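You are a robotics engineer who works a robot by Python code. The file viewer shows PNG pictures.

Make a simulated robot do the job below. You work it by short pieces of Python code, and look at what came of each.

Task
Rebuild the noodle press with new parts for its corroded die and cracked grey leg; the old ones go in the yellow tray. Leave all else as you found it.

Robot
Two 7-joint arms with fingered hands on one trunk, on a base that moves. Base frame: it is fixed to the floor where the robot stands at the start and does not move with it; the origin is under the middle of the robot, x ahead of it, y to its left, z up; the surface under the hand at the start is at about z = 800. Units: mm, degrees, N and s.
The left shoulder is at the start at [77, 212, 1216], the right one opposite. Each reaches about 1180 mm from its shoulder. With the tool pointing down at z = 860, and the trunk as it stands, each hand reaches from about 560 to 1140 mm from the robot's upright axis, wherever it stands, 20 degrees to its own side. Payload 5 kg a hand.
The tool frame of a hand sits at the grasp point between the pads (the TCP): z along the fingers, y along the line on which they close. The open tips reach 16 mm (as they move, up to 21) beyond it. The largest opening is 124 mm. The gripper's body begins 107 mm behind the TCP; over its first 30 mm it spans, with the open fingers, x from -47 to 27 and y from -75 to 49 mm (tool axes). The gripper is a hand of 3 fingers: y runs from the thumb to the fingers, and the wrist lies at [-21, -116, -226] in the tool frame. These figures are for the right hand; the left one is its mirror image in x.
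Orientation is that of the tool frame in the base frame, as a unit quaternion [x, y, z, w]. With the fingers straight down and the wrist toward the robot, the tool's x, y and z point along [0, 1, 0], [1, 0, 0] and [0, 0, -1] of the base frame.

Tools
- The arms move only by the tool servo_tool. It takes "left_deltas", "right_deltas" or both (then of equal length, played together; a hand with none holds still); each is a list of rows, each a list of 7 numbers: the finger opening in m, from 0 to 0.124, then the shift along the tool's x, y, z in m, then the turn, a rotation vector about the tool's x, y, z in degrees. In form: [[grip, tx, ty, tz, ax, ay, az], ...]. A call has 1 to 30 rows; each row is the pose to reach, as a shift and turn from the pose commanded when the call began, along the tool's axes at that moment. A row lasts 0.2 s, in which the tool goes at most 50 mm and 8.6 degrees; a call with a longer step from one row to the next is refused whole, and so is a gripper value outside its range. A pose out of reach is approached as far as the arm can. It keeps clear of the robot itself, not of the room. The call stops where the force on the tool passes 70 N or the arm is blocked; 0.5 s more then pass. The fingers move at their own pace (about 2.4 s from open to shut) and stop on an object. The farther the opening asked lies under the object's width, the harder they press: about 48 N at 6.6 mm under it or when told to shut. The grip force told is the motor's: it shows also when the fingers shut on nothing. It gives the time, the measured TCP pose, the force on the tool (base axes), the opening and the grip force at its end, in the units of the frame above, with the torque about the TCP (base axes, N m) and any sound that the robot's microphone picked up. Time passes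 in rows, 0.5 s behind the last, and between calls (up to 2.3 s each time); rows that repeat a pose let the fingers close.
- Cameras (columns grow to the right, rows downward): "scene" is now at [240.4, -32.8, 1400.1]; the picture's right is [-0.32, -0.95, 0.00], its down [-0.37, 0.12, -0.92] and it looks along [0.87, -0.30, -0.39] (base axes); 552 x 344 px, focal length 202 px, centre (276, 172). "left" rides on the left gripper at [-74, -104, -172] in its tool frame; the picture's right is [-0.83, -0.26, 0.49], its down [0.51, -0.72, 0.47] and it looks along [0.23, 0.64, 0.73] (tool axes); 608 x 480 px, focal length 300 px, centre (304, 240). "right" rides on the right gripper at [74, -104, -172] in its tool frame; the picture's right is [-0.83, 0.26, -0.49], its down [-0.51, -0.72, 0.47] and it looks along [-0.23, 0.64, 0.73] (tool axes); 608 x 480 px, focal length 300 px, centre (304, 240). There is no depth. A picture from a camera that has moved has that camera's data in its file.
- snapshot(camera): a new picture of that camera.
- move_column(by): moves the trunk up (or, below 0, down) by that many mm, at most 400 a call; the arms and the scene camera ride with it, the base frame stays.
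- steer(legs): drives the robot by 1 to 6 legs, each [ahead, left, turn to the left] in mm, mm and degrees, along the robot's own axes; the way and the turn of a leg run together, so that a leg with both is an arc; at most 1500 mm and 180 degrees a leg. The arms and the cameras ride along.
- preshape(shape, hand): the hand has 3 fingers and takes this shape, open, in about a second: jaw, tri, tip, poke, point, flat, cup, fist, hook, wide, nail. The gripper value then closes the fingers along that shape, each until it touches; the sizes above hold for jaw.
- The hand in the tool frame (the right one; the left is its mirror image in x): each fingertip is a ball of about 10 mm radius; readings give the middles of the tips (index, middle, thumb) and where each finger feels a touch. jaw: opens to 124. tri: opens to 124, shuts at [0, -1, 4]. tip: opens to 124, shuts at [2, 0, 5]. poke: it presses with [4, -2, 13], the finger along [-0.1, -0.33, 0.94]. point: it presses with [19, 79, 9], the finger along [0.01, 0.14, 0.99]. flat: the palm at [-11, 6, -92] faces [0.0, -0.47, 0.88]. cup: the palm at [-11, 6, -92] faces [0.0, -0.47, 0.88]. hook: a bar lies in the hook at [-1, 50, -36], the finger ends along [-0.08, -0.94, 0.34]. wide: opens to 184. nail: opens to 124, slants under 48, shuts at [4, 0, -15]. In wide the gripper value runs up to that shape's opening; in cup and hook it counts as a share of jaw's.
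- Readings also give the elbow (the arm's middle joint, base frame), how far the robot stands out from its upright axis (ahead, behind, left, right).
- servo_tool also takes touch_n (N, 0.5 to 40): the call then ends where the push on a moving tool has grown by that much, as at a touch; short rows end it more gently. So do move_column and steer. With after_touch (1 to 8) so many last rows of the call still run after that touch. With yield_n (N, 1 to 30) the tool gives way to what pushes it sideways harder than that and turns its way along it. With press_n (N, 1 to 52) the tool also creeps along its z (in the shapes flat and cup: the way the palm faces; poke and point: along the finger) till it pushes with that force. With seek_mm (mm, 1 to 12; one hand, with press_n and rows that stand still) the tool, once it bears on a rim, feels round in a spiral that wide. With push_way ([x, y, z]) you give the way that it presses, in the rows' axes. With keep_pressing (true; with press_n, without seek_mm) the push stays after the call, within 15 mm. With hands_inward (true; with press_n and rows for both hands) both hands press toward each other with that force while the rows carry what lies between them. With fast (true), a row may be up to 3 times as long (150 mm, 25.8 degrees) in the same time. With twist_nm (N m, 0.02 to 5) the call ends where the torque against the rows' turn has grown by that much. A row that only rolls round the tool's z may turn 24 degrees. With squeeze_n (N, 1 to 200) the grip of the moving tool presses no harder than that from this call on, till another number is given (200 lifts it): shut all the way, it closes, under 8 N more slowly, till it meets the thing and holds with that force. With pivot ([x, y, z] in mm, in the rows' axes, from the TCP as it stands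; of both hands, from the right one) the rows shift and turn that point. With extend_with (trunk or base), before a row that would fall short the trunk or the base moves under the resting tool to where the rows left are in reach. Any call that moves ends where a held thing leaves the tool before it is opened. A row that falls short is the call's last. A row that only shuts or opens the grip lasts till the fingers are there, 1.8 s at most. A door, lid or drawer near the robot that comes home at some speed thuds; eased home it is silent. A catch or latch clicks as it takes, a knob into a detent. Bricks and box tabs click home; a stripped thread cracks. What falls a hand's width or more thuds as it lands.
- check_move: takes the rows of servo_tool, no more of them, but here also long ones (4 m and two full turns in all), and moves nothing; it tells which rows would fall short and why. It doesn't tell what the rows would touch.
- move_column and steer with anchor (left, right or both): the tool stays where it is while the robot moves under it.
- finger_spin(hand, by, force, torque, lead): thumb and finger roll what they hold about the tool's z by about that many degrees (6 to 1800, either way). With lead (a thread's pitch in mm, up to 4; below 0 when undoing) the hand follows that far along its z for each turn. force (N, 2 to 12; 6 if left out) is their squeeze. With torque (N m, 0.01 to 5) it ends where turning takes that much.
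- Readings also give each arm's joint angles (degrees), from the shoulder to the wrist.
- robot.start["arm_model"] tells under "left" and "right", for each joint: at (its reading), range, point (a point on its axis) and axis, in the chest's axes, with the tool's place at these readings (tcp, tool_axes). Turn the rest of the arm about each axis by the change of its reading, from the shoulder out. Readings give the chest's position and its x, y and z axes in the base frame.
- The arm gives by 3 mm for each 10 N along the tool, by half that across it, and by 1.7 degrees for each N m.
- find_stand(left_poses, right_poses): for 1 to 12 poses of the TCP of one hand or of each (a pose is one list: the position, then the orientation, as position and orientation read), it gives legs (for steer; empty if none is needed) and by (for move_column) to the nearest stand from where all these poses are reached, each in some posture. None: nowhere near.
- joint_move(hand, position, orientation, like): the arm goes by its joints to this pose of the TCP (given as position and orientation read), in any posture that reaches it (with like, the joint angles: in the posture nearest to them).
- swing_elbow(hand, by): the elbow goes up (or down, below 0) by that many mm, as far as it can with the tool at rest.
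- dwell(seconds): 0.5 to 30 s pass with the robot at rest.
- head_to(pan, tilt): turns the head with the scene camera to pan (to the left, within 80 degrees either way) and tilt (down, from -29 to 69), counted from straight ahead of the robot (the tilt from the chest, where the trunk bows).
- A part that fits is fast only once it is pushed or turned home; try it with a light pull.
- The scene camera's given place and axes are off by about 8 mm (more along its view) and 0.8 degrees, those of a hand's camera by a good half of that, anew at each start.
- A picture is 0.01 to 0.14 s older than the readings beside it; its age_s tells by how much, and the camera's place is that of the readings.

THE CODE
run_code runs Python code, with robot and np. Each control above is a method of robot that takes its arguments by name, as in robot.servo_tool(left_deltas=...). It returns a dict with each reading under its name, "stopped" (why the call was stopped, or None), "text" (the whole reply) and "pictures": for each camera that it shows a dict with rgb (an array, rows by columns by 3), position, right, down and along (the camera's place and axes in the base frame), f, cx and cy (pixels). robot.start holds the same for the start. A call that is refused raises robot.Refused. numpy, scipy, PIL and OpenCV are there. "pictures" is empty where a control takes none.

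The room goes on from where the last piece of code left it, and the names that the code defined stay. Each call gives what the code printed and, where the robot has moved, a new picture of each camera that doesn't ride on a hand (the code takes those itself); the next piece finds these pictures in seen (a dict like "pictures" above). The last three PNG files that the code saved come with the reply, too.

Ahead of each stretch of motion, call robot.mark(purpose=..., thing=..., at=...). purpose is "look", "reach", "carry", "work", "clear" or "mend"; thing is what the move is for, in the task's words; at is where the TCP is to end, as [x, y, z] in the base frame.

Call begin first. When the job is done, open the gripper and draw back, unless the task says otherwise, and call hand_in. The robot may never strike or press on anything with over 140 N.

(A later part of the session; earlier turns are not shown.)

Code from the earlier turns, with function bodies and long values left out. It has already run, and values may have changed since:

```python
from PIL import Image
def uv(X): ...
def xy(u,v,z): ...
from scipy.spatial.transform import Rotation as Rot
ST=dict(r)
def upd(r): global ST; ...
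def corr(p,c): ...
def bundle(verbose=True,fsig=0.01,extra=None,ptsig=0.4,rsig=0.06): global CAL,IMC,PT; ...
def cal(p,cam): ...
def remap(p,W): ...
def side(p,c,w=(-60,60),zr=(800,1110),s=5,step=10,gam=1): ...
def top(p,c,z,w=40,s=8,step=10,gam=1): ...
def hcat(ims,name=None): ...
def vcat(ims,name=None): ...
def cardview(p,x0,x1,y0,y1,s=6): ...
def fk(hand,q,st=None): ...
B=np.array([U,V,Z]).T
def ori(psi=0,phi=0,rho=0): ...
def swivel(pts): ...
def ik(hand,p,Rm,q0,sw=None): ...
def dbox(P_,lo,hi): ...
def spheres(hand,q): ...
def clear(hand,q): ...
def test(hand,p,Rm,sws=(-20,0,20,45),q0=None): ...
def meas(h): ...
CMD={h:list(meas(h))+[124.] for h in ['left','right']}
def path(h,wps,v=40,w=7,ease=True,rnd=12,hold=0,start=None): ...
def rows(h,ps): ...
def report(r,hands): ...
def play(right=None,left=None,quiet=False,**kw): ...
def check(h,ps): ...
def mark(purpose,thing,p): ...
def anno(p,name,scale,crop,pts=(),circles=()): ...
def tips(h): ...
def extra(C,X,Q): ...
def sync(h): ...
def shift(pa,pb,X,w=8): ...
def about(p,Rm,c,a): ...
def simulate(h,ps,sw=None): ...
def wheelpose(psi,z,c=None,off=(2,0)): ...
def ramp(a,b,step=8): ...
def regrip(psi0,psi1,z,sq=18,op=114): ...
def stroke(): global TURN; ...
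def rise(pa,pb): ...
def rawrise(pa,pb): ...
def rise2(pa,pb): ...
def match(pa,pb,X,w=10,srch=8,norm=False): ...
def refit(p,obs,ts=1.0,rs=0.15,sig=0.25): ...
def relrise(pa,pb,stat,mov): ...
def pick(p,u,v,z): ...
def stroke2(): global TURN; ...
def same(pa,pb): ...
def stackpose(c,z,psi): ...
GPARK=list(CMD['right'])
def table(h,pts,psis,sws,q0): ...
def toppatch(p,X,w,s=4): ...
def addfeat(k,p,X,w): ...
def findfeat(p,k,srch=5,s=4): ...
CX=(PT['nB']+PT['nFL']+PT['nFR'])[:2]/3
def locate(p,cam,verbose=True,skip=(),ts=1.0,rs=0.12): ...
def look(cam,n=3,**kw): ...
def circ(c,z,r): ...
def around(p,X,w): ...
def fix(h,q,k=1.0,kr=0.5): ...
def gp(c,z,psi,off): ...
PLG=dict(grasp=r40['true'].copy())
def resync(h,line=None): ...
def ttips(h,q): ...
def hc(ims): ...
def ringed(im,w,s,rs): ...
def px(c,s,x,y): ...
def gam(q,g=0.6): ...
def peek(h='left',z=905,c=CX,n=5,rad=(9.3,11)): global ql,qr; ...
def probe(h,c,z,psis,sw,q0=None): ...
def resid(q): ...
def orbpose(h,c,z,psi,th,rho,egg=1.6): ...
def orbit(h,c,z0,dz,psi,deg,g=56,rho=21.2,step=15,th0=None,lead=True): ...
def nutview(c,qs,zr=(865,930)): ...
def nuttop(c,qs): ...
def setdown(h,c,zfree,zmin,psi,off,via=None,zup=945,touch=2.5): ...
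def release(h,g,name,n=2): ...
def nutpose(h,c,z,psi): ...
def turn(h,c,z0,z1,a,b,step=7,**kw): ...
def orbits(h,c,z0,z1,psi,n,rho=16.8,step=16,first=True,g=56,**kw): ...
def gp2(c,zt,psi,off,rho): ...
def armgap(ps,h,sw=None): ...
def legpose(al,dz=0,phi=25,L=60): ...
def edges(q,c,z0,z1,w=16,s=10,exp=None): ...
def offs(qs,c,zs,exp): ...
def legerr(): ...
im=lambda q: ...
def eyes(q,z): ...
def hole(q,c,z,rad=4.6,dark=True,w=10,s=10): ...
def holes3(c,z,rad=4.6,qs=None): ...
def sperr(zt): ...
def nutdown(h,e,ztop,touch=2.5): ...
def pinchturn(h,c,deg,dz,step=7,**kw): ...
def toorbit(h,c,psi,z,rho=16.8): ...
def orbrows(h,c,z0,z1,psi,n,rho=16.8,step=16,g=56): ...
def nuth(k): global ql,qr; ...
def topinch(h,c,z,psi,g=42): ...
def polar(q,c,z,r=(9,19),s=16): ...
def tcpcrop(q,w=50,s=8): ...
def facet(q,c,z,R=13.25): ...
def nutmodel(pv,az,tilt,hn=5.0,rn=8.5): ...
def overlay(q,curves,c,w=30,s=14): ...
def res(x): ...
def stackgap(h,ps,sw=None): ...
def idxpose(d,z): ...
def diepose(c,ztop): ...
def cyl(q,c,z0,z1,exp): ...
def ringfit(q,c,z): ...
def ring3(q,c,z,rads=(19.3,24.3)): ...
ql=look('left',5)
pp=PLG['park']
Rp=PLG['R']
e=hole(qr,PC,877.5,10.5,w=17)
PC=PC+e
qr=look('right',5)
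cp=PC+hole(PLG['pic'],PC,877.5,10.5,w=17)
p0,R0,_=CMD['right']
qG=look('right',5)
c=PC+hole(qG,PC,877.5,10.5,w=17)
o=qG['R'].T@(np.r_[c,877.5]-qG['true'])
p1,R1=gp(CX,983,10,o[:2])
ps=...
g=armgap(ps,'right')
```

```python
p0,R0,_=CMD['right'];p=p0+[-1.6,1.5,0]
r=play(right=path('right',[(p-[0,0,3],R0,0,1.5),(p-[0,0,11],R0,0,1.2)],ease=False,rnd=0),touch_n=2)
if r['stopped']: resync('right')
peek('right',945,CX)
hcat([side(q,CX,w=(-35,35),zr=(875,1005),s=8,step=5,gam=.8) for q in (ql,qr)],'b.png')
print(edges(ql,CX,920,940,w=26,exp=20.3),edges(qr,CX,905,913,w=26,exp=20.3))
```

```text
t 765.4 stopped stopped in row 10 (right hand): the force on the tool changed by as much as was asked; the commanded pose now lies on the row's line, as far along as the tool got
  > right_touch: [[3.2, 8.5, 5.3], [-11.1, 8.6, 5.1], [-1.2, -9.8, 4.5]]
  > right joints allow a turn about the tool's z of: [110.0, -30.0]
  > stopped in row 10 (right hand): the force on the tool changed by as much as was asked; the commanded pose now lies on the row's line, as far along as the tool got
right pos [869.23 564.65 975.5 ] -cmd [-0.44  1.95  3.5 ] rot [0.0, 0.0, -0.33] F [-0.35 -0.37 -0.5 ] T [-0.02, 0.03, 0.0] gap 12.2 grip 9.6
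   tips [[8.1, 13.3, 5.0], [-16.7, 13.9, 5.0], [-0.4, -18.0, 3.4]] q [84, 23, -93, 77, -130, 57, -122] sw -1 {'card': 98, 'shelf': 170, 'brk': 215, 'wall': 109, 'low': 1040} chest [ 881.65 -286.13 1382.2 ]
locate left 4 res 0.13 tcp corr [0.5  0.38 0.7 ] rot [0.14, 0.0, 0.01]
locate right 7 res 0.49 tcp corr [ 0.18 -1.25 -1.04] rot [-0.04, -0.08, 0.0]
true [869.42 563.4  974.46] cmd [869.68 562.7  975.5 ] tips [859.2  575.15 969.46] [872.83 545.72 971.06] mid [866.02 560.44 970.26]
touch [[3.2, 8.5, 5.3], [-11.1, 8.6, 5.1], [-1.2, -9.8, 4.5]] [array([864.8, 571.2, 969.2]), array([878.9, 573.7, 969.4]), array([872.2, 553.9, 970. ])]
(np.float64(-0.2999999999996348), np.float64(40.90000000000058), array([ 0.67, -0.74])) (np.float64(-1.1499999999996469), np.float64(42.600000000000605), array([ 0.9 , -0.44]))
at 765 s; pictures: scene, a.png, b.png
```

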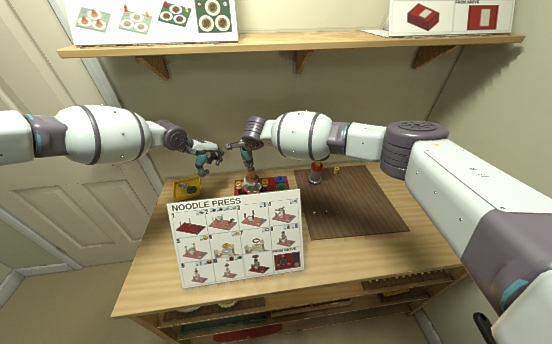

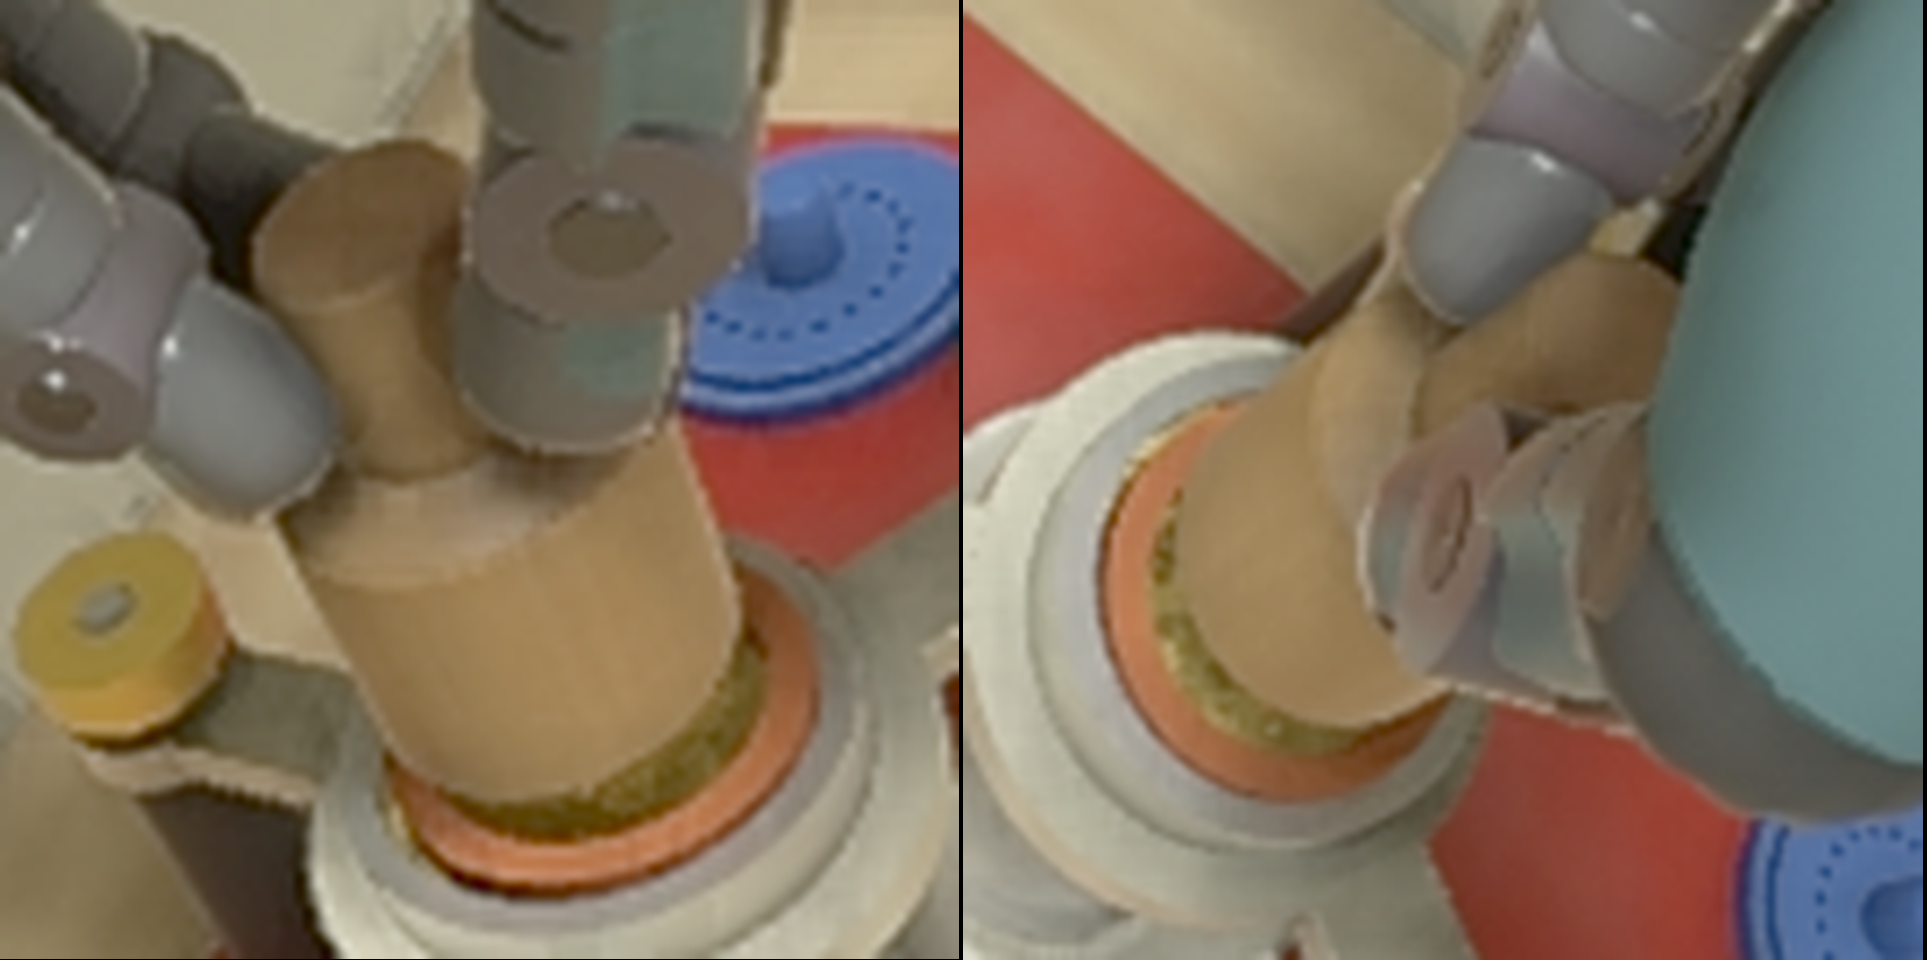

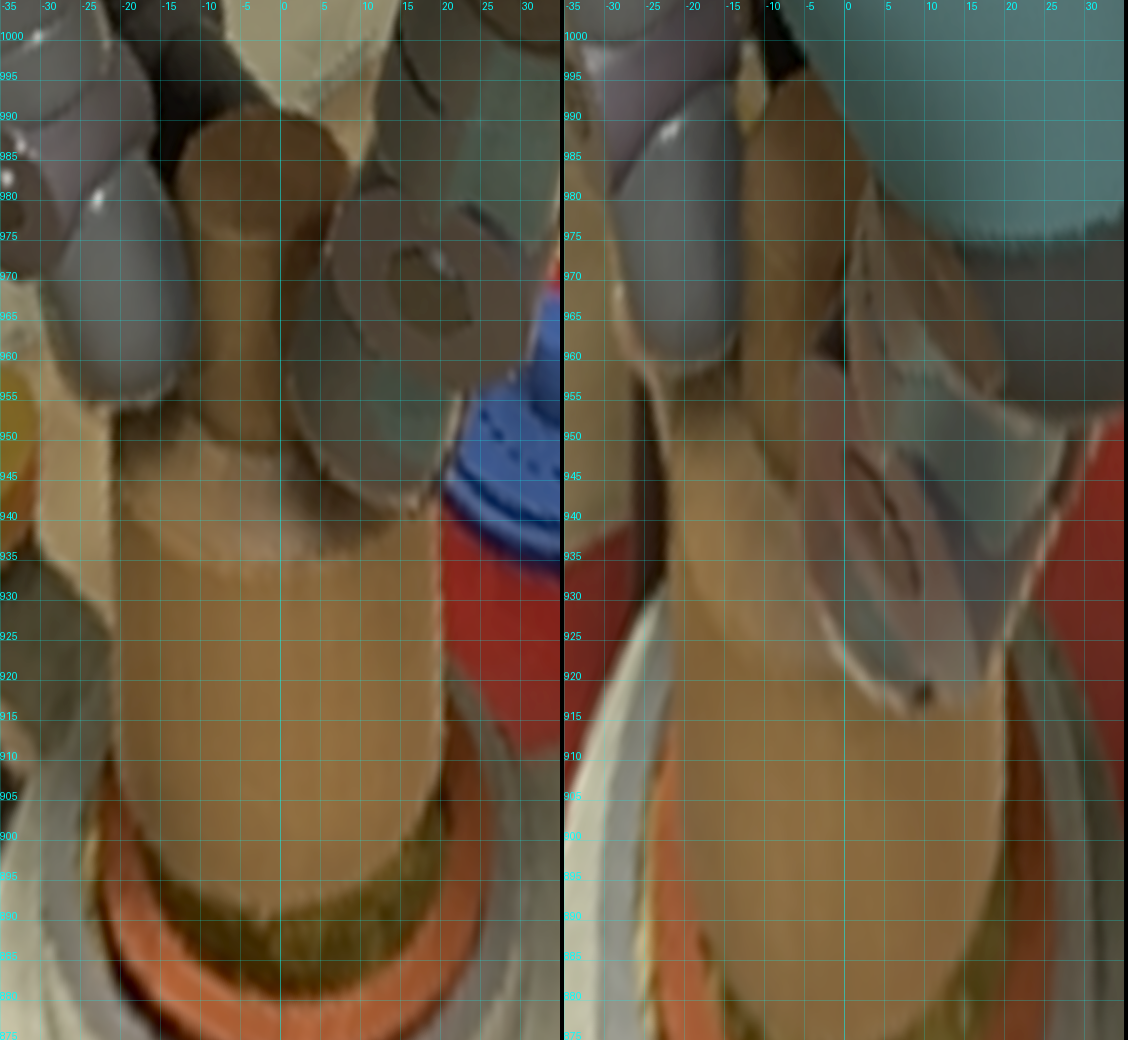

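```python
print([j['range'] for j in robot.start['arm_model']['right']['joints']] if 'joints' in robot.start['arm_model']['right'] else robot.start['arm_model']['right'])
Gp,GR=GPARK[0],GPARK[1]
for sw in (0,-15,-30,-42):
    print('sw',sw)
    q=np.array([40,37,-35,63,-92,20,-155.])
    for name,(p,Rm) in (('pre',(Gp-75*GR[:,2],GR)),('park',(Gp,GR)),('up',(Gp+[0,0,150],GR)),('mid',stackpose((1040,570),1075,-10)),('over',stackpose(CX,1072,4)),('home',stackpose(CX,949,4)),('home-8',stackpose(CX,949,-8))):
        q,e=ik('right',p,Rm,q,sw);print('  ',name,np.round(q).astype(int).tolist(),'%.1f'%e,clear('right',q))
```

```text
{'at': [72.12, 61.67, -30.65, 130.69, -126.11, 92.24, -130.73], 'range': [[-66.0, 170.0], [-23.0, 147.0], [-147.0, 147.0], [2.0, 144.0], [-164.0, 164.0], [-115.0, 115.0], [-172.0, 172.0]], 'point': [[20.0, -128.0, 0.0], [20.0, -211.7, 0.0], [84.8, -338.1, -20.9], [260.9, -624.2, -45.2], [321.8, -535.5, 53.1], [390.7, -308.0, 236.7], [441.0, -308.1, 214.4]], 'axis': [[0.0, -1.0, 0.0], [-0.307, 0.0, -0.9517], [0.4516, -0.8803, -0.1457], [-0.5643, -0.4082, 0.7176], [0.2296, 0.7573, 0.6114], [-0.3082, 0.6524, -0.6924], [0.9135, -0.0001, -0.4068]], 'slides': [False, False, False, False, False, False, False], 'tcp': [601.3, -286.7, 95.6], 'tool_axes': [[0.0001, 1.0, -0.0001], [0.8746, 0.0, 0.4848], [0.4848, -0.0002, -0.8746]]}
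sw 0
   pre [52, 52, -65, 68, -52, 9, -172] 0.1 {'card': 280, 'shelf': 367, 'brk': 412, 'wall': 145, 'low': 910}
   park [52, 45, -65, 62, -55, 7, -172] 0.1 {'card': 250, 'shelf': 403, 'brk': 407, 'wall': 116, 'low': 870}
   up [67, 55, -78, 78, -111, 10, -103] 0.0 {'card': 241, 'shelf': 254, 'brk': 292, 'wall': 116, 'low': 1020}
   mid [77, 51, -85, 85, -89, 14, -125] 0.0 {'card': 174, 'shelf': 189, 'brk': 212, 'wall': 119, 'low': 1088}
   over [81, 37, -90, 79, -67, 16, -147] 0.0 {'card': 132, 'shelf': 189, 'brk': 219, 'wall': 104, 'low': 1085}
   home [70, 33, -85, 69, -52, 16, -172] 0.1 {'card': 75, 'shelf': 297, 'brk': 308, 'wall': 104, 'low': 962}
   home-8 [82, 33, -109, 78, -32, -8, -172] 0.1 {'card': 53, 'shelf': 272, 'brk': 313, 'wall': 122, 'low': 962}
sw -15
   pre [44, 49, -49, 68, -75, 15, -158] 0.0 {'card': 280, 'shelf': 367, 'brk': 412, 'wall': 145, 'low': 910}
   park [48, 43, -56, 61, -71, 10, -162] 0.0 {'card': 251, 'shelf': 403, 'brk': 407, 'wall': 116, 'low': 870}
   up [53, 51, -55, 78, -109, 19, -117] 0.0 {'card': 241, 'shelf': 254, 'brk': 292, 'wall': 116, 'low': 1020}
   mid [63, 48, -63, 85, -98, 24, -126] 0.0 {'card': 175, 'shelf': 189, 'brk': 212, 'wall': 119, 'low': 1088}
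   over [70, 36, -71, 79, -85, 26, -141] 0.0 {'card': 115, 'shelf': 189, 'brk': 222, 'wall': 104, 'low': 1085}
   home [63, 31, -72, 69, -70, 21, -162] 0.0 {'card': 68, 'shelf': 311, 'brk': 312, 'wall': 104, 'low': 962}
   home-8 [61, 34, -73, 78, -124, 15, -104] 0.0 {'card': 41, 'shelf': 313, 'brk': 334, 'wall': 122, 'low': 962}
sw -30
   pre [36, 43, -31, 68, -91, 23, -154] 0.0 {'card': 280, 'shelf': 367, 'brk': 412, 'wall': 145, 'low': 910}
   park [41, 38, -38, 61, -89, 18, -156] 0.0 {'card': 244, 'shelf': 403, 'brk': 407, 'wall': 116, 'low': 870}
   up [43, 45, -35, 78, -112, 28, -126] 0.0 {'card': 242, 'shelf': 254, 'brk': 292, 'wall': 116, 'low': 1020}
   mid [52, 42, -44, 85, -105, 35, -130] 0.0 {'card': 176, 'shelf': 189, 'brk': 212, 'wall': 119, 'low': 1060}
   over [60, 32, -54, 79, -96, 35, -141] 0.0 {'card': 93, 'shelf': 189, 'brk': 222, 'wall': 104, 'low': 1068}
   home [55, 28, -56, 69, -86, 30, -158] 0.0 {'card': 57, 'shelf': 311, 'brk': 314, 'wall': 104, 'low': 962}
   home-8 [51, 30, -56, 78, -121, 23, -120] 0.0 {'card': 33, 'shelf': 313, 'brk': 340, 'wall': 122, 'low': 962}
sw -42
   pre [33, 37, -19, 68, -99, 30, -156] 0.0 {'card': 280, 'shelf': 367, 'brk': 412, 'wall': 145, 'low': 910}
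   park [37, 33, -26, 61, -98, 25, -157] 0.0 {'card': 232, 'shelf': 403, 'brk': 407, 'wall': 116, 'low': 870}
   up [39, 39, -23, 78, -116, 35, -132] 0.0 {'card': 244, 'shelf': 254, 'brk': 292, 'wall': 116, 'low': 993}
   mid [46, 36, -31, 85, -110, 43, -135] 0.0 {'card': 175, 'shelf': 189, 'brk': 212, 'wall': 119, 'low': 1014}
   over [54, 27, -42, 79, -103, 43, -143] 0.0 {'card': 74, 'shelf': 189, 'brk': 221, 'wall': 104, 'low': 1024}
   home [49, 24, -43, 69, -95, 37, -158] 0.0 {'card': 47, 'shelf': 311, 'brk': 314, 'wall': 104, 'low': 962}
   home-8 [45, 25, -44, 78, -122, 30, -129] 0.0 {'card': 25, 'shelf': 313, 'brk': 344, 'wall': 122, 'low': 960}
at 765 s; pictures: none, as the robot has not moved
```

```python
def handpts(p,Rm,g,m=1):
    h=g/2+9;L=[((9,h,4),12),((-16,h,5),12),((0,-h,2),13),((9,h+8,-22),13),((-16,h+8,-22),13),((0,-h-6,-25),16),((9,h*.5+42,-55),16),((-16,h*.5+42,-55),16),((-5,-h*.4-45,-65),22),((-5,15,-100),36),((-10,-25,-125),45)]
    return np.array([p+Rm@(np.array(c)*[m,1,1]) for c,r in L]),np.array([r for c,r in L])
def stackgap2(ps,c0=(1205,599),dz=0):
    out=[]
    for p,Rm,g in ps:
        c,r=handpts(p,Rm,g);d=np.hypot(c[:,0]-c0[0],c[:,1]-c0[1])
        out.append([round((np.hypot(np.maximum(d-R_,0),np.maximum(0,np.maximum(z0+dz-c[:,2],c[:,2]-z1-dz)))-r).min()) for R_,z0,z1 in ((52,980,1008),(28,885,915),(23,822,885),(33,808,822))])
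    return np.array(out)
p0,R0,_=CMD['right'];pre=Gp-75*GR[:,2]
psr=path('right',[((p0[0],p0[1],1015),R0,42,12),((960,520,1030),ori(2,8),52,30),((1090,445,1015),ori(-12,28),64,40),((1245,455,965),ori(-27,52),76,40),((1288,535,915),GR,76,30),(pre,GR,76,20)],rnd=8,start=(p0,R0,40),w=6)
print(stackgap2(psr).min(1),stackgap2(psr,CX,0)[:6].min(1))
for sw in (0,-20,-35): simulate('right',psr,sw=sw)
print(stackgap('right',psr),len(psr));print(robot.check_move(right_deltas=rows('right',psr))['text'])
print(stackgap2([(Gp-d*GR[:,2],GR,76) for d in (75,50,25,10,0)]))
```

```text
[246 250 254 256 236 209 183 153 120  92  73  57  43  39  38  42  43  43
  51  55  45  37  35] [-16 -13 -13 -12  -7  -1]
right n 23 worst {'card': 102, 'shelf': 132, 'brk': 182, 'wall': 111, 'low': 910} ikerr 0.1 qend [  52.   52.  -65.   68.  -52.    9. -172.]
right n 23 worst {'card': 59, 'shelf': 134, 'brk': 183, 'wall': 111, 'low': 910} ikerr 0.0 qend [  41.   47.  -43.   68.  -81.   17. -155.]
right n 23 worst {'card': 26, 'shelf': 136, 'brk': 185, 'wall': 111, 'low': 910} ikerr 0.0 qend [  34.   41.  -26.   68.  -94.   26. -155.]
72 23
every row is in reach
right fingertips at the last pose, as now bent (base frame): [[1366.0, -262.0, 900.0], [1373.0, -273.0, 880.0], [1341.0, -281.0, 894.0]]
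[[65 35 42 66]
 [57 20 25 46]
 [49 12 14 27]
 [47 14 10 18]
 [45 16 10 13]]
at 765 s; pictures: scene
```

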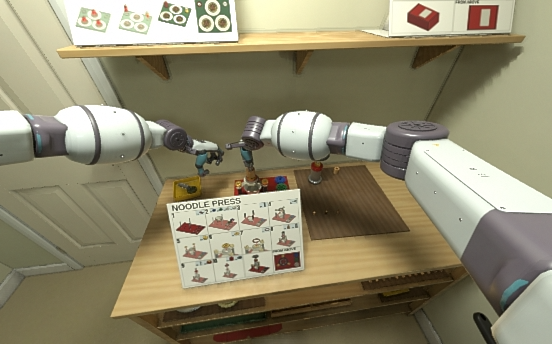

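```python
mark('clear','plunger of the noodle press',(p0[0],p0[1],1015))
r=play(right=[(p0,R0,20),(p0,R0,40),(p0,R0,40)],quiet=False)
peek('right',945,CX)
hcat([side(q,CX,w=(-35,35),zr=(875,1005),s=8,step=5,gam=.8) for q in (ql,qr)],'b.png')
print(edges(ql,CX,920,940,w=26,exp=20.3),edges(ql,CX,978,984,w=16,exp=10.7),hole(ql,CX,984,10.6,w=17),hole(qr,CX,984,10.6,w=17))
```

```text
t 768.4 stopped None
  > left_mean force: [0.02, 0.06, -0.03]
  > right_mean force: [-0.19, 0.03, -0.22]
  > right joints allow a turn about the tool's z of: [110.0, -30.0]
right pos [869.89 564.26 976.5 ] -cmd [0.21 1.55 1.  ] rot [0.0, 0.0, -0.33] F [-0.66 -0.11 -0.5 ] T [0.01, -0.03, 0.01] gap 38.7 grip 0.0
   tips [[9.1, 30.1, 4.8], [-15.8, 29.7, 5.3], [-0.4, -31.3, 3.8]] q [84, 23, -93, 77, -130, 56, -122] sw -1 {'card': 98, 'shelf': 170, 'brk': 215, 'wall': 108, 'low': 1040} chest [ 881.61 -286.41 1382.2 ]
locate left 3 res 0.05 tcp corr [0.59 0.27 0.39] rot [0.05, -0.0, -0.02]
locate right 7 res 0.58 tcp corr [-0.63 -0.72 -0.54] rot [0.02, -0.15, -0.08]
true [869.26 563.53 975.96] cmd [869.68 562.7  975.5 ] tips [855.23 591.68 971.16] [874.92 532.75 972.16] mid [865.07 562.21 971.66]
touch [[3.2, 8.5, 5.3], [-11.1, 8.6, 5.1], [-1.2, -9.8, 4.5]] [array([864.7, 571.4, 970.7]), array([878.8, 573.9, 970.9]), array([872.1, 554.1, 971.5])]
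(np.float64(-0.04999999999963123), np.float64(41.200000000000585), array([ 0.68, -0.74])) (np.float64(-1.2000000000000517), np.float64(23.29999999999992), array([ 0.68, -0.74])) [-2.3 -1.5] [-2.  -0.7]
at 768 s; pictures: scene, a.png, b.png
```

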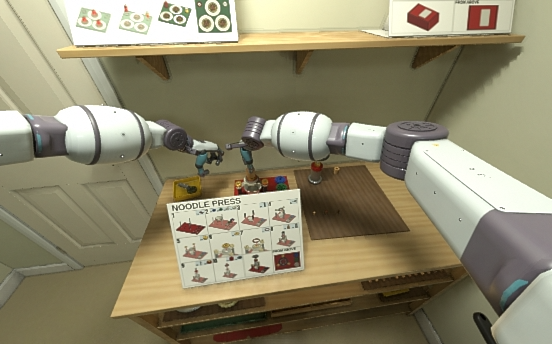

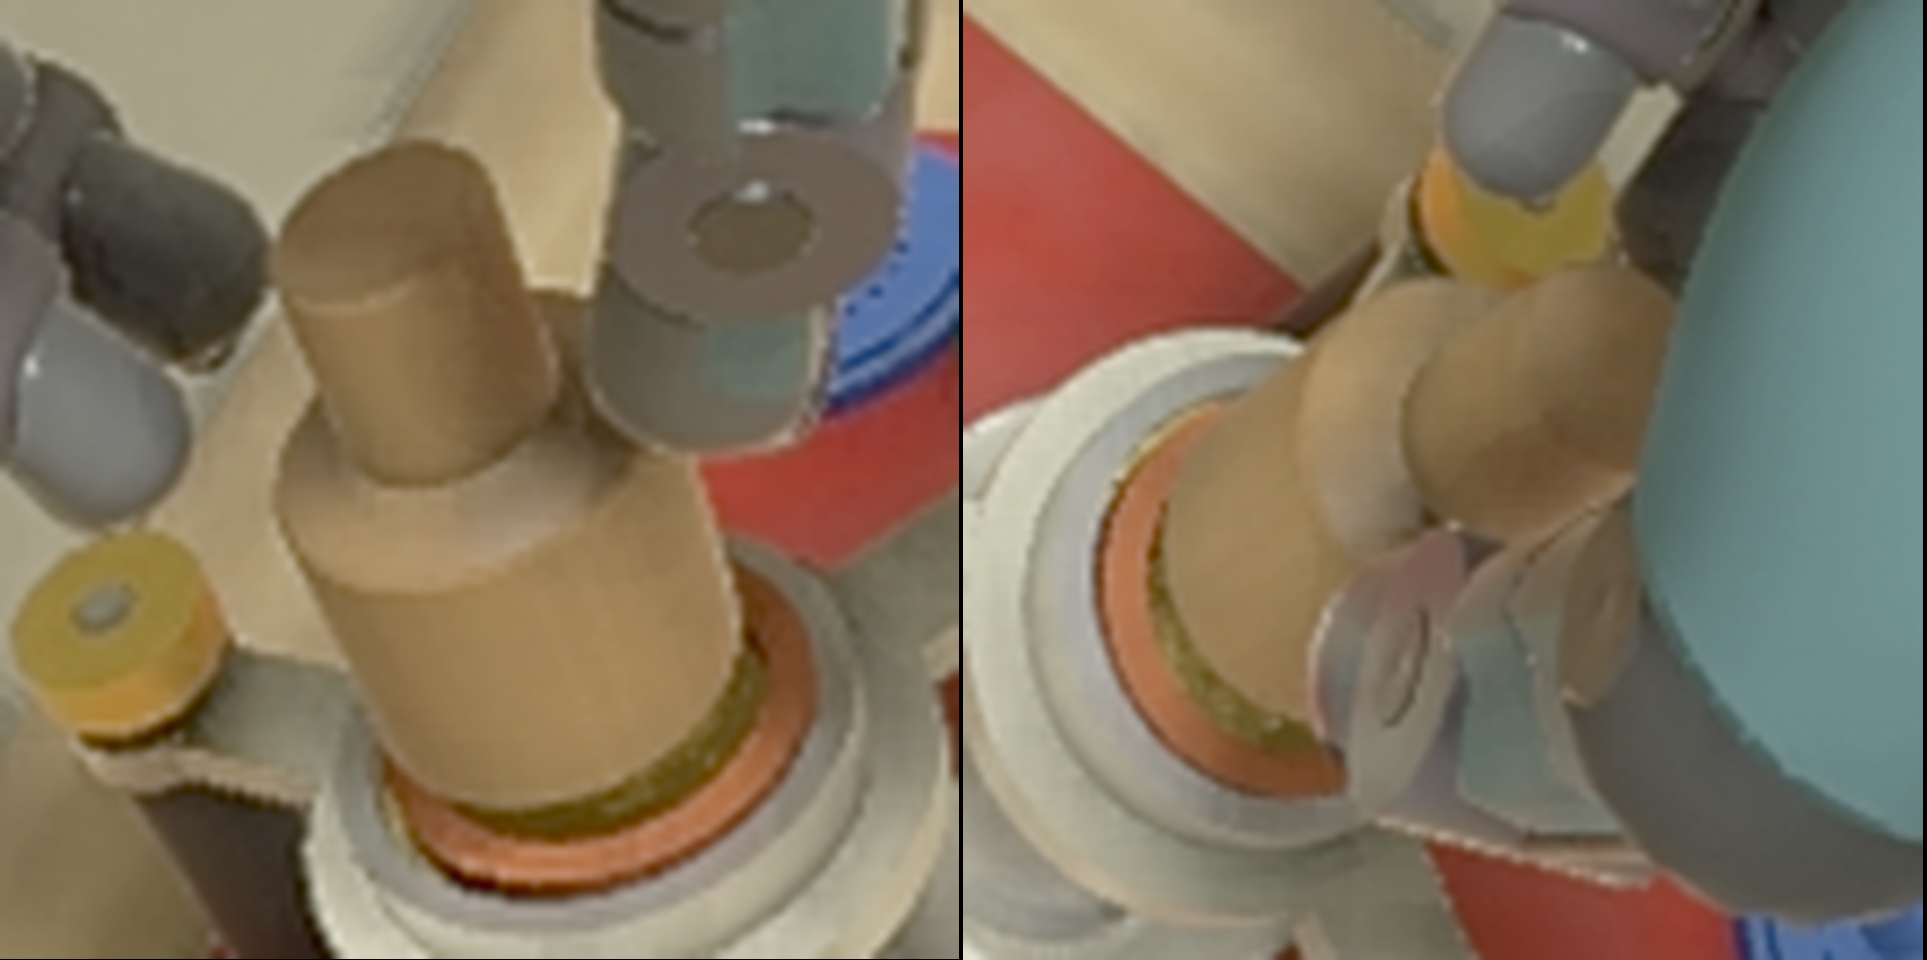

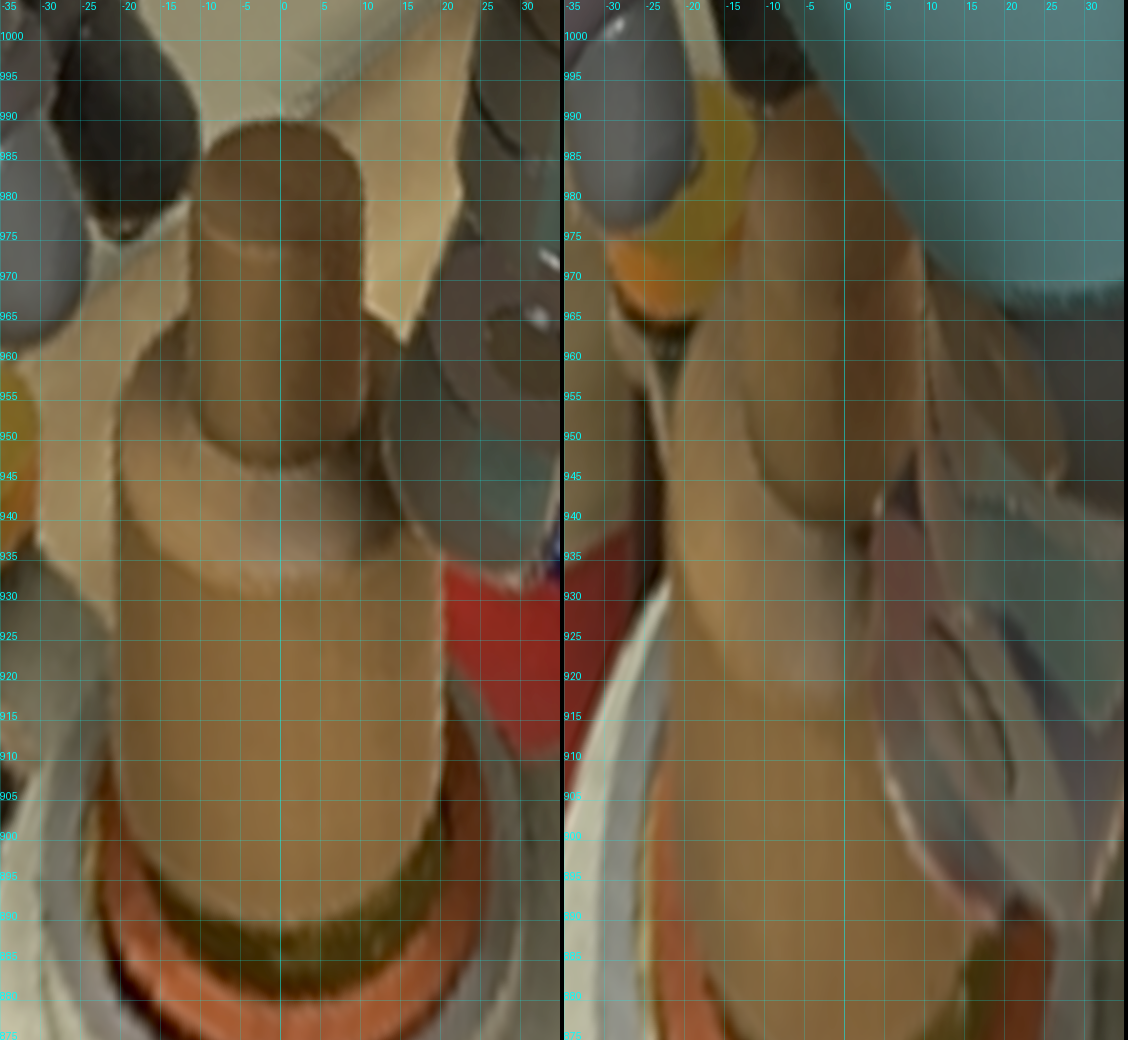

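```python
mark('reach','barrel of the noodle press',Gp)
r=play(right=psr,squeeze_n=28)
qr=look('right',6);ql=look('left',6)
print(qr['true'],pre)
hcat([Image.fromarray(qr['rgb']).resize((973,768),Image.LANCZOS),Image.fromarray(ql['rgb']).resize((973,768),Image.LANCZOS)],'a.png')
SCK=np.array([1205,599.])
hcat([side(q,SCK,w=(-60,60),zr=(780,1060),s=4,step=10,gam=.8) for q in (qr,ql)],'b.png')
```

```text
t 773.4 stopped None
  > right joints allow a turn about the tool's z of: [30.0, -60.0]
right pos [1261.28  569.99  895.8 ] -cmd [-2.16 -0.79 -1.34] rot [0.06, 0.25, 0.07] F [ 0.88  0.14 -0.5 ] T [0.0, 0.0, -0.01] gap 75.8 grip 0.1
   tips [[9.2, 47.6, 4.8], [-16.1, 48.1, 4.9], [-0.9, -49.2, 4.7]] q [68, 54, -93, 68, -137, -8, -72] sw 14 {'card': 280, 'shelf': 362, 'brk': 412, 'wall': 144, 'low': 910} chest [ 881.8  -286.52 1382.1 ]
locate right 2 res 0.12 tcp corr [-0.07 -0.19 -0.36] rot [-0.03, 0.0, -0.03]
locate left 4 res 0.11 tcp corr [0.55 0.38 0.69] rot [0.13, -0.0, -0.0]
[1261.21  569.8   895.44] [1263.44  570.78  897.14]
at 773 s; pictures: scene, a.png, b.png
```

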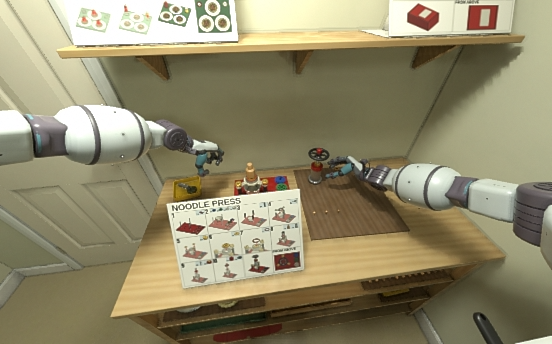

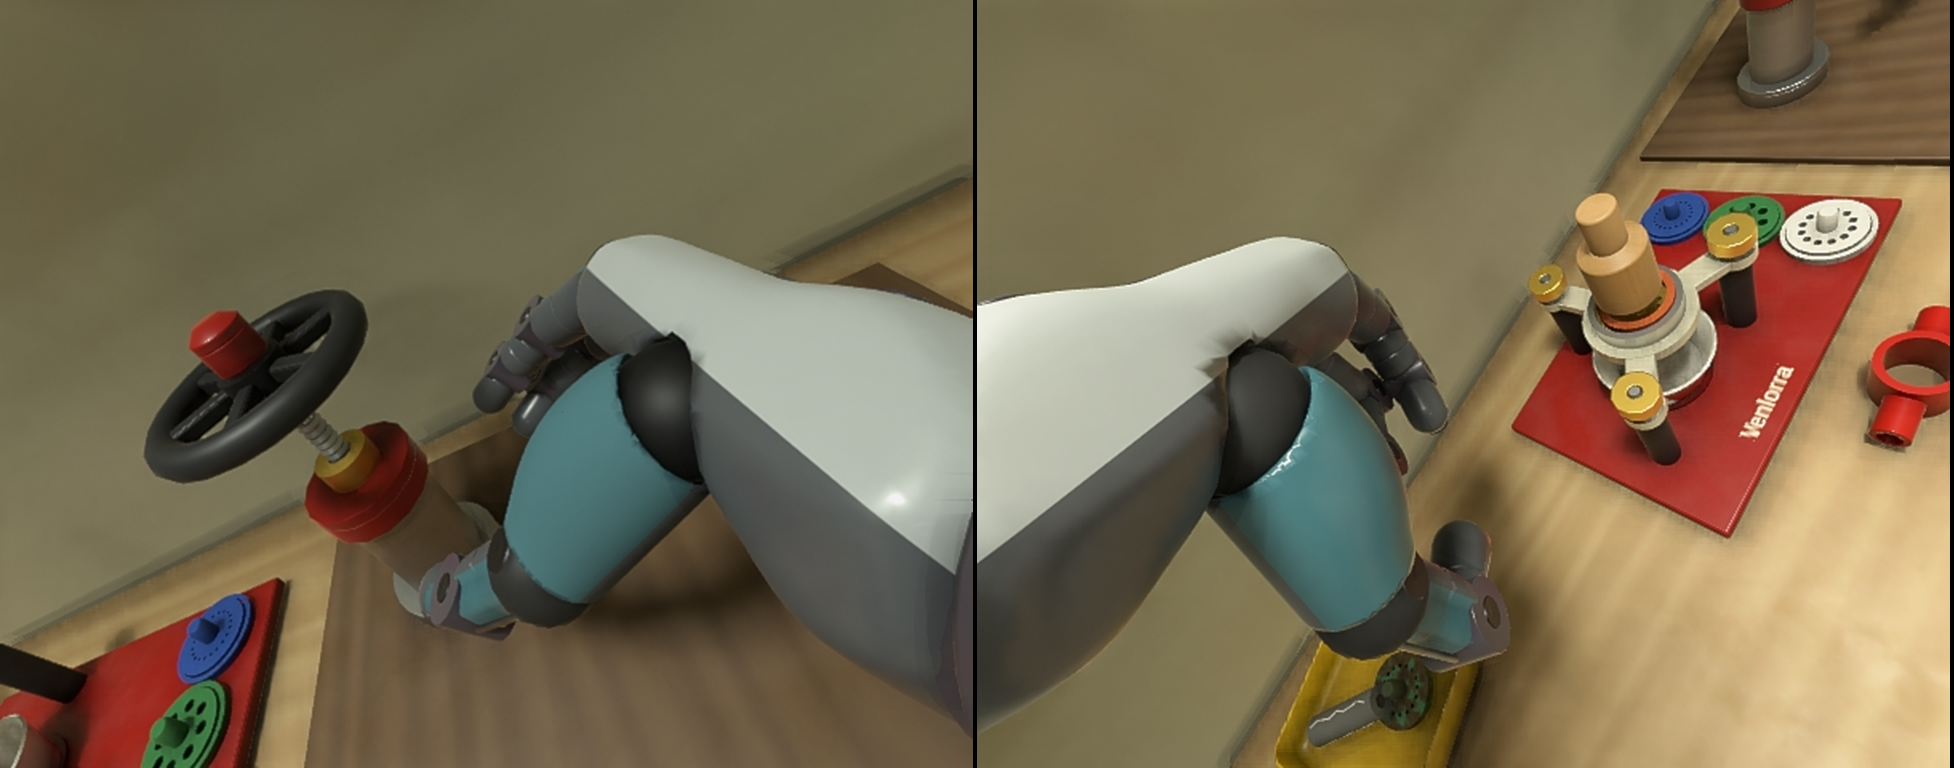

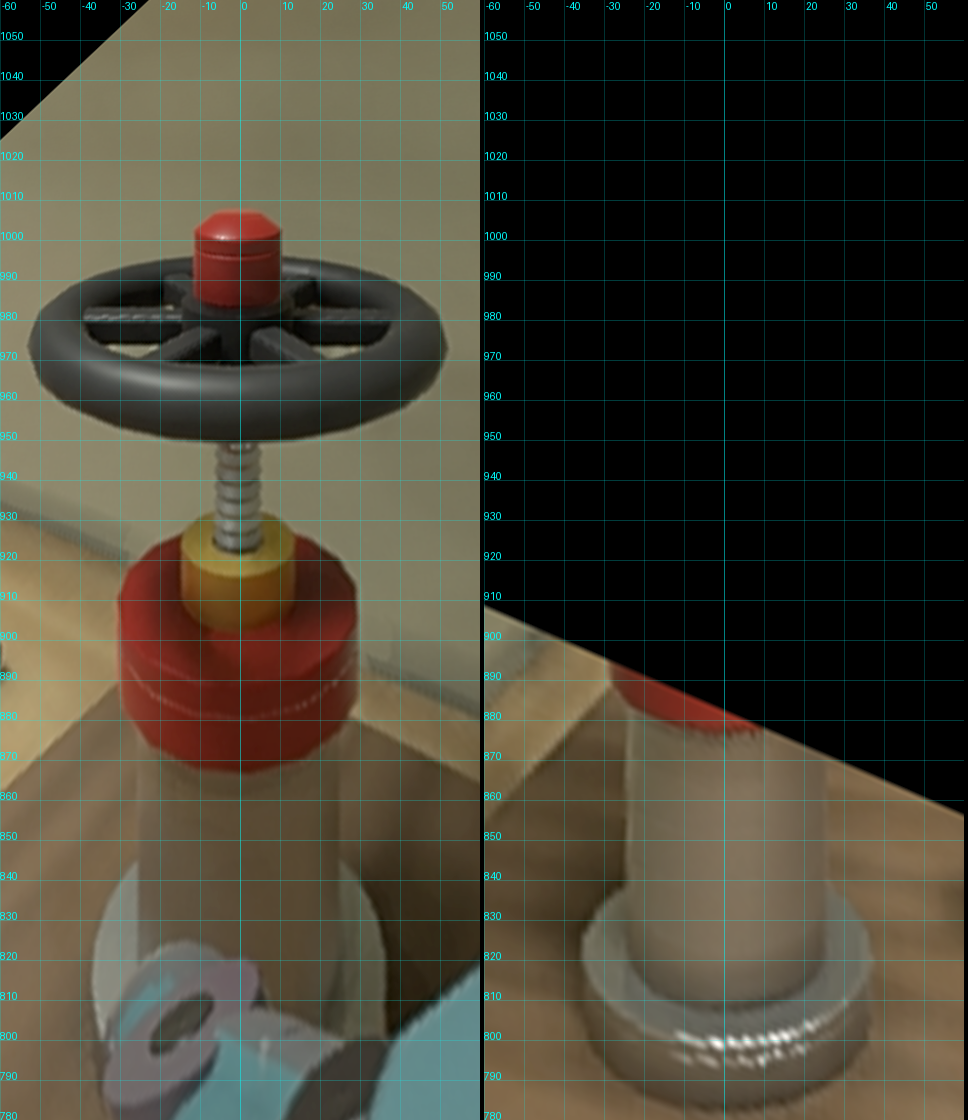

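```python
q=np.array(ST['right_joint angles']);e0=uv(ST['right_elbow']);print(e0)
for sw in (14,8,2,-4,-10,-16,-22,-28,-34):
    q,e=ik('right',pre,GR,q,sw);pts=fk('right',q)[0];print(sw,np.round(q).astype(int).tolist(),'%.1f'%e,'elbow',uv(pts[3]).round(),clear('right',q))
print(edges(qr,SCK,835,860,w=31,exp=25),edges(ql,SCK,840,870,w=31,exp=25))
# what the carry looks like if the elbow stays up
q=np.array(ST['right_joint angles'])
for name,(p,Rm) in (('park',(Gp,GR)),('up60',(Gp+[0,0,60],GR)),('up',(Gp+[0,0,150],GR)),('mid',stackpose((1040,570),1075,-15)),('over',stackpose(CX,1072,-8)),('half',stackpose(CX,1010,-8)),('home',stackpose(CX,949,-8))):
    q,e=ik('right',p,Rm,q,20);print('  ',name,np.round(q).astype(int).tolist(),'%.1f'%e,clear('right',q))
```

```text
[1457.51    7.13 1229.3 ]
14 [67, 54, -92, 68, -139, -7, -71] 0.0 elbow [1461.    3. 1227.] {'card': 280, 'shelf': 362, 'brk': 412, 'wall': 145, 'low': 910}
8 [63, 54, -85, 68, -164, -6, -50] 0.0 elbow [1460.   -7. 1211.] {'card': 280, 'shelf': 367, 'brk': 412, 'wall': 145, 'low': 910}
2 [63, 54, -85, 68, -164, -6, -50] 0.0 elbow [1460.   -7. 1210.] {'card': 280, 'shelf': 367, 'brk': 412, 'wall': 145, 'low': 910}
-4 [63, 54, -85, 68, -164, -6, -50] 0.1 elbow [1460.   -7. 1210.] {'card': 280, 'shelf': 367, 'brk': 412, 'wall': 145, 'low': 910}
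-10 [63, 54, -85, 68, -164, -6, -50] 0.1 elbow [1460.   -7. 1210.] {'card': 280, 'shelf': 367, 'brk': 412, 'wall': 145, 'low': 910}
-16 [63, 54, -84, 68, -164, -6, -50] 0.2 elbow [1460.   -7. 1210.] {'card': 280, 'shelf': 367, 'brk': 412, 'wall': 145, 'low': 910}
-22 [63, 54, -84, 68, -164, -6, -50] 0.2 elbow [1460.   -8. 1210.] {'card': 280, 'shelf': 368, 'brk': 412, 'wall': 145, 'low': 910}
-28 [63, 54, -84, 68, -164, -6, -50] 0.3 elbow [1460.   -8. 1210.] {'card': 280, 'shelf': 368, 'brk': 412, 'wall': 145, 'low': 910}
-34 [63, 54, -84, 68, -164, -6, -50] 0.3 elbow [1460.   -8. 1210.] {'card': 280, 'shelf': 368, 'brk': 412, 'wall': 145, 'low': 910}
(np.float64(-0.24999999999956302), np.float64(50.20000000000071), array([0.85, 0.53])) (np.float64(0.2500000000004441), np.float64(49.4000000000007), array([ 0.35, -0.94]))
   park [71, 46, -103, 61, -106, -11, -97] 0.0 {'card': 251, 'shelf': 360, 'brk': 407, 'wall': 116, 'low': 870}
   up60 [77, 50, -106, 69, -91, -8, -111] 0.0 {'card': 242, 'shelf': 320, 'brk': 359, 'wall': 116, 'low': 930}
   up [88, 54, -111, 78, -54, -4, -145] 0.0 {'card': 247, 'shelf': 254, 'brk': 292, 'wall': 116, 'low': 1020}
   mid [100, 48, -120, 88, -23, -6, -172] 0.0 {'card': 176, 'shelf': 191, 'brk': 216, 'wall': 127, 'low': 1088}
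   over [100, 34, -122, 87, -19, -10, -172] 0.0 {'card': 100, 'shelf': 173, 'brk': 217, 'wall': 122, 'low': 1085}
   half [92, 34, -116, 83, -25, -9, -172] 0.0 {'card': 76, 'shelf': 219, 'brk': 262, 'wall': 122, 'low': 1023}
   home [86, 32, -115, 77, -45, -10, -155] 0.0 {'card': 54, 'shelf': 261, 'brk': 304, 'wall': 122, 'low': 962}
at 773 s; pictures: none, as the robot has not moved
```

```python
qa=np.array(ST['right_joint angles'])
for swt in (-20,-30):
    qb,e=ik('right',pre,GR,[36,43,-31,68,-91,23,-154],swt);print(qb.round(),e)
    P=[]
    for s in np.linspace(0,1,9):
        pts,ax,t,T=fk('right',qa+(qb-qa)*s);P.append((uv(t),B.T@T,76));print('  ',(uv(t)-pre).round(),'%.0f'%np.degrees(Rot.from_matrix(B.T@T@GR.T).magnitude()),clear('right',qa+(qb-qa)*s))
    print(stackgap2(P).min(1))
for psi in (-27,-20,-14):
  for sw in (15,25):
    q=np.array([71,46,-103,61,-106,-11,-97.]);o=[]
    for z in (1072,1010,949):
        q,e=ik('right',*stackpose(CX,z,psi),q,sw);o.append((np.round(q[4:]).astype(int).tolist(),clear('right',q)['card']))
    print(psi,sw,o)
```

```text
[  41.   47.  -43.   68.  -81.   17. -155.] 0.00017804135252306397
   [-1.  1.  0.] 0 {'card': 280, 'shelf': 362, 'brk': 412, 'wall': 144, 'low': 910}
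   [-4. 12.  2.] 2 {'card': 273, 'shelf': 365, 'brk': 403, 'wall': 136, 'low': 912}
   [-6. 20.  3.] 4 {'card': 269, 'shelf': 365, 'brk': 397, 'wall': 131, 'low': 913}
   [-7. 24.  1.] 5 {'card': 268, 'shelf': 365, 'brk': 393, 'wall': 128, 'low': 913}
   [-7. 24. -1.] 5 {'card': 267, 'shelf': 365, 'brk': 392, 'wall': 128, 'low': 912}
   [-6. 21. -3.] 5 {'card': 268, 'shelf': 365, 'brk': 393, 'wall': 129, 'low': 910}
   [-6. 16. -4.] 4 {'card': 271, 'shelf': 366, 'brk': 396, 'wall': 132, 'low': 909}
   [-4.  9. -3.] 2 {'card': 274, 'shelf': 366, 'brk': 402, 'wall': 138, 'low': 909}
   [-0. -0.  0.] 0 {'card': 280, 'shelf': 367, 'brk': 412, 'wall': 145, 'low': 910}
[34 23 14 10  9 12 18 26 35]
[  36.   43.  -31.   68.  -91.   23. -154.] 9.267516923796132e-06
   [-1.  1.  0.] 0 {'card': 280, 'shelf': 362, 'brk': 412, 'wall': 144, 'low': 910}
   [-11.  16.   5.] 2 {'card': 269, 'shelf': 363, 'brk': 397, 'wall': 132, 'low': 914}
   [-18.  27.   7.] 4 {'card': 262, 'shelf': 361, 'brk': 386, 'wall': 124, 'low': 917}
   [-22.  33.   7.] 5 {'card': 259, 'shelf': 359, 'brk': 380, 'wall': 119, 'low': 918}
   [-23.  34.   5.] 5 {'card': 255, 'shelf': 358, 'brk': 377, 'wall': 118, 'low': 918}
   [-21.  31.   3.] 5 {'card': 257, 'shelf': 358, 'brk': 378, 'wall': 120, 'low': 917}
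   [-17.  24.   1.] 4 {'card': 264, 'shelf': 360, 'brk': 384, 'wall': 125, 'low': 914}
   [-11.  14.  -0.] 2 {'card': 270, 'shelf': 363, 'brk': 395, 'wall': 133, 'low': 912}
   [-0. -0.  0.] 0 {'card': 280, 'shelf': 367, 'brk': 412, 'wall': 145, 'low': 910}
[34 16  3 -4 -6 -2  6 19 35]
-27 15 [([-164, 40, -49], 50), ([-164, 40, -73], -6), ([-164, 37, -89], -31)]
-27 25 [([-164, 40, -48], 50), ([-164, 40, -72], -5), ([-164, 37, -88], -29)]
-20 15 [([-164, 28, -38], 58), ([-164, 28, -51], 21), ([-164, 25, -63], 7)]
-20 25 [([-164, 28, -38], 58), ([-164, 28, -51], 21), ([-164, 25, -62], 8)]
-14 15 [([-164, 19, -35], 70), ([-164, 18, -45], 37), ([-164, 16, -53], 30)]
-14 25 [([-164, 19, -35], 70), ([-164, 18, -45], 37), ([-164, 16, -53], 30)]
at 773 s; pictures: none, as the robot has not moved
```

```python
for back,sidey in ((25,0),(40,0),(40,15),(55,15),(30,25)):
  for swt in (-20,-25):
    pe=pre-back*GR[:,2]-sidey*GR[:,1]
    qb,e=ik('right',pe,GR,[36,43,-31,68,-91,23,-154],swt)
    P=[(uv(fk('right',qa+(qb-qa)*s)[2]),B.T@fk('right',qa+(qb-qa)*s)[3],76) for s in np.linspace(0,1,11)]
    print(back,sidey,swt,qb.round().astype(int).tolist(),stackgap2(P).min(1).tolist())
# high-elbow branch
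for psi in (-10,-4,2):
  for sw in (25,35):
    q=np.array([71,46,-103,61,-106,-11,-97.]);o=[]
    for P_ in ((Gp,GR),(Gp+[0,0,150],GR),stackpose((1040,570),1075,(psi-27)/2),stackpose(CX,1072,psi),stackpose(CX,1010,psi),stackpose(CX,949,psi)):
        q,e=ik('right',*P_,q,sw);o.append((np.round(q[4:]).astype(int).tolist(),round(swivel(fk('right',q)[0]))))
    print(psi,sw,o,clear('right',q)['card'])
```

```text
25 0 -20 [39, 49, -40, 69, -81, 19, -156] [34, 26, 20, 17, 16, 18, 21, 27, 35, 44, 52]
25 0 -25 [37, 47, -34, 69, -86, 22, -155] [34, 23, 15, 10, 8, 9, 13, 20, 29, 41, 52]
40 0 -20 [38, 50, -39, 70, -81, 20, -156] [34, 27, 22, 19, 20, 23, 28, 35, 43, 54, 63]
40 0 -25 [36, 48, -33, 70, -86, 23, -155] [34, 24, 16, 12, 11, 14, 19, 27, 38, 51, 63]
40 15 -20 [36, 51, -37, 74, -85, 19, -152] [34, 28, 23, 21, 22, 25, 31, 39, 45, 50, 57]
40 15 -25 [33, 48, -31, 74, -89, 22, -151] [34, 25, 18, 15, 14, 17, 23, 31, 40, 46, 57]
55 15 -20 [35, 52, -35, 74, -84, 20, -152] [34, 29, 25, 24, 26, 30, 37, 46, 54, 61, 62]
55 15 -25 [33, 49, -30, 74, -89, 23, -152] [34, 26, 19, 17, 17, 21, 28, 38, 48, 57, 62]
30 25 -20 [35, 51, -37, 75, -89, 18, -148] [34, 28, 24, 22, 23, 26, 28, 30, 33, 38, 46]
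30 25 -25 [33, 48, -31, 75, -92, 22, -148] [34, 25, 19, 16, 16, 19, 21, 23, 27, 34, 46]
-10 25 [([-99, -14, -100], 25), ([-66, -7, -129], 25), ([-19, -11, -172], 25), ([-17, -13, -172], 27), ([-28, -13, -164], 25), ([-42, -14, -152], 25)] 50
-10 35 [([-90, -19, -102], 35), ([-71, -13, -116], 35), ([-40, -15, -144], 35), ([-33, -15, -149], 35), ([-42, -17, -143], 35), ([-50, -19, -136], 35)] 50
-4 25 [([-99, -14, -100], 25), ([-66, -7, -129], 25), ([-32, -7, -160], 25), ([-44, -5, -149], 25), ([-65, -7, -130], 25), ([-80, -10, -118], 25)] 65
-4 35 [([-90, -19, -102], 35), ([-71, -13, -116], 35), ([-56, -12, -130], 35), ([-66, -11, -120], 35), ([-71, -14, -117], 35), ([-77, -16, -112], 35)] 65
2 25 [([-99, -14, -100], 25), ([-66, -7, -129], 25), ([-66, -4, -128], 25), ([-30, 6, -172], 15), ([-38, 8, -172], 9), ([-48, 11, -172], 0)] 73
2 35 [([-90, -19, -102], 35), ([-71, -13, -116], 35), ([-76, -11, -111], 35), ([-30, 6, -172], 16), ([-38, 7, -172], 9), ([-47, 11, -172], 0)] 73
at 773 s; pictures: none, as the robot has not moved
```

```python
pe=pre-42*GR[:,2]-15*GR[:,1]
qb,e=ik('right',pe,GR,[36,43,-31,68,-91,23,-154],-21);print(qb)
mark('reach','barrel of the noodle press',Gp)
r=upd(robot.joint_move(hand='right',position=[float(x) for x in xy(*pe)],orientation=[float(x) for x in Rot.from_matrix(B@GR).as_quat()],like=[float(x) for x in qb]))
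CMD['right']=[pe,GR,76];report(r,['right'])
qr=look('right',6);print(qr['true'])
print(edges(qr,SCK,835,860,w=31,exp=25))
Image.fromarray(qr['rgb']).resize((973,768),Image.LANCZOS).save('a.png')
```

```text
[  35.28   50.41  -35.65   73.66  -85.98   20.05 -151.45]
t 776.7 stopped None
right pos [1288.69  542.41  922.3 ] -cmd [0.32 1.17 2.9 ] rot [-0.16, -0.28, 0.07] F [-0.41  0.57  0.2 ] T [0.0, 0.0, 0.0] gap 75.9 grip 0.0
   tips [[9.2, 47.6, 4.8], [-16.1, 48.1, 4.9], [-0.9, -49.2, 4.7]] q [36, 51, -36, 74, -87, 20, -150] sw -21 {'card': 293, 'shelf': 348, 'brk': 419, 'wall': 172, 'low': 936} chest [ 881.57 -286.19 1382.  ]
locate right 3 res 0.17 tcp corr [ 0.38  0.02 -0.69] rot [-0.01, 0.03, -0.06]
[1289.07  542.43  921.61]
(np.float64(-0.09999999999956088), np.float64(50.10000000000071), array([0.83, 0.55]))
at 777 s; pictures: scene, a.png
```

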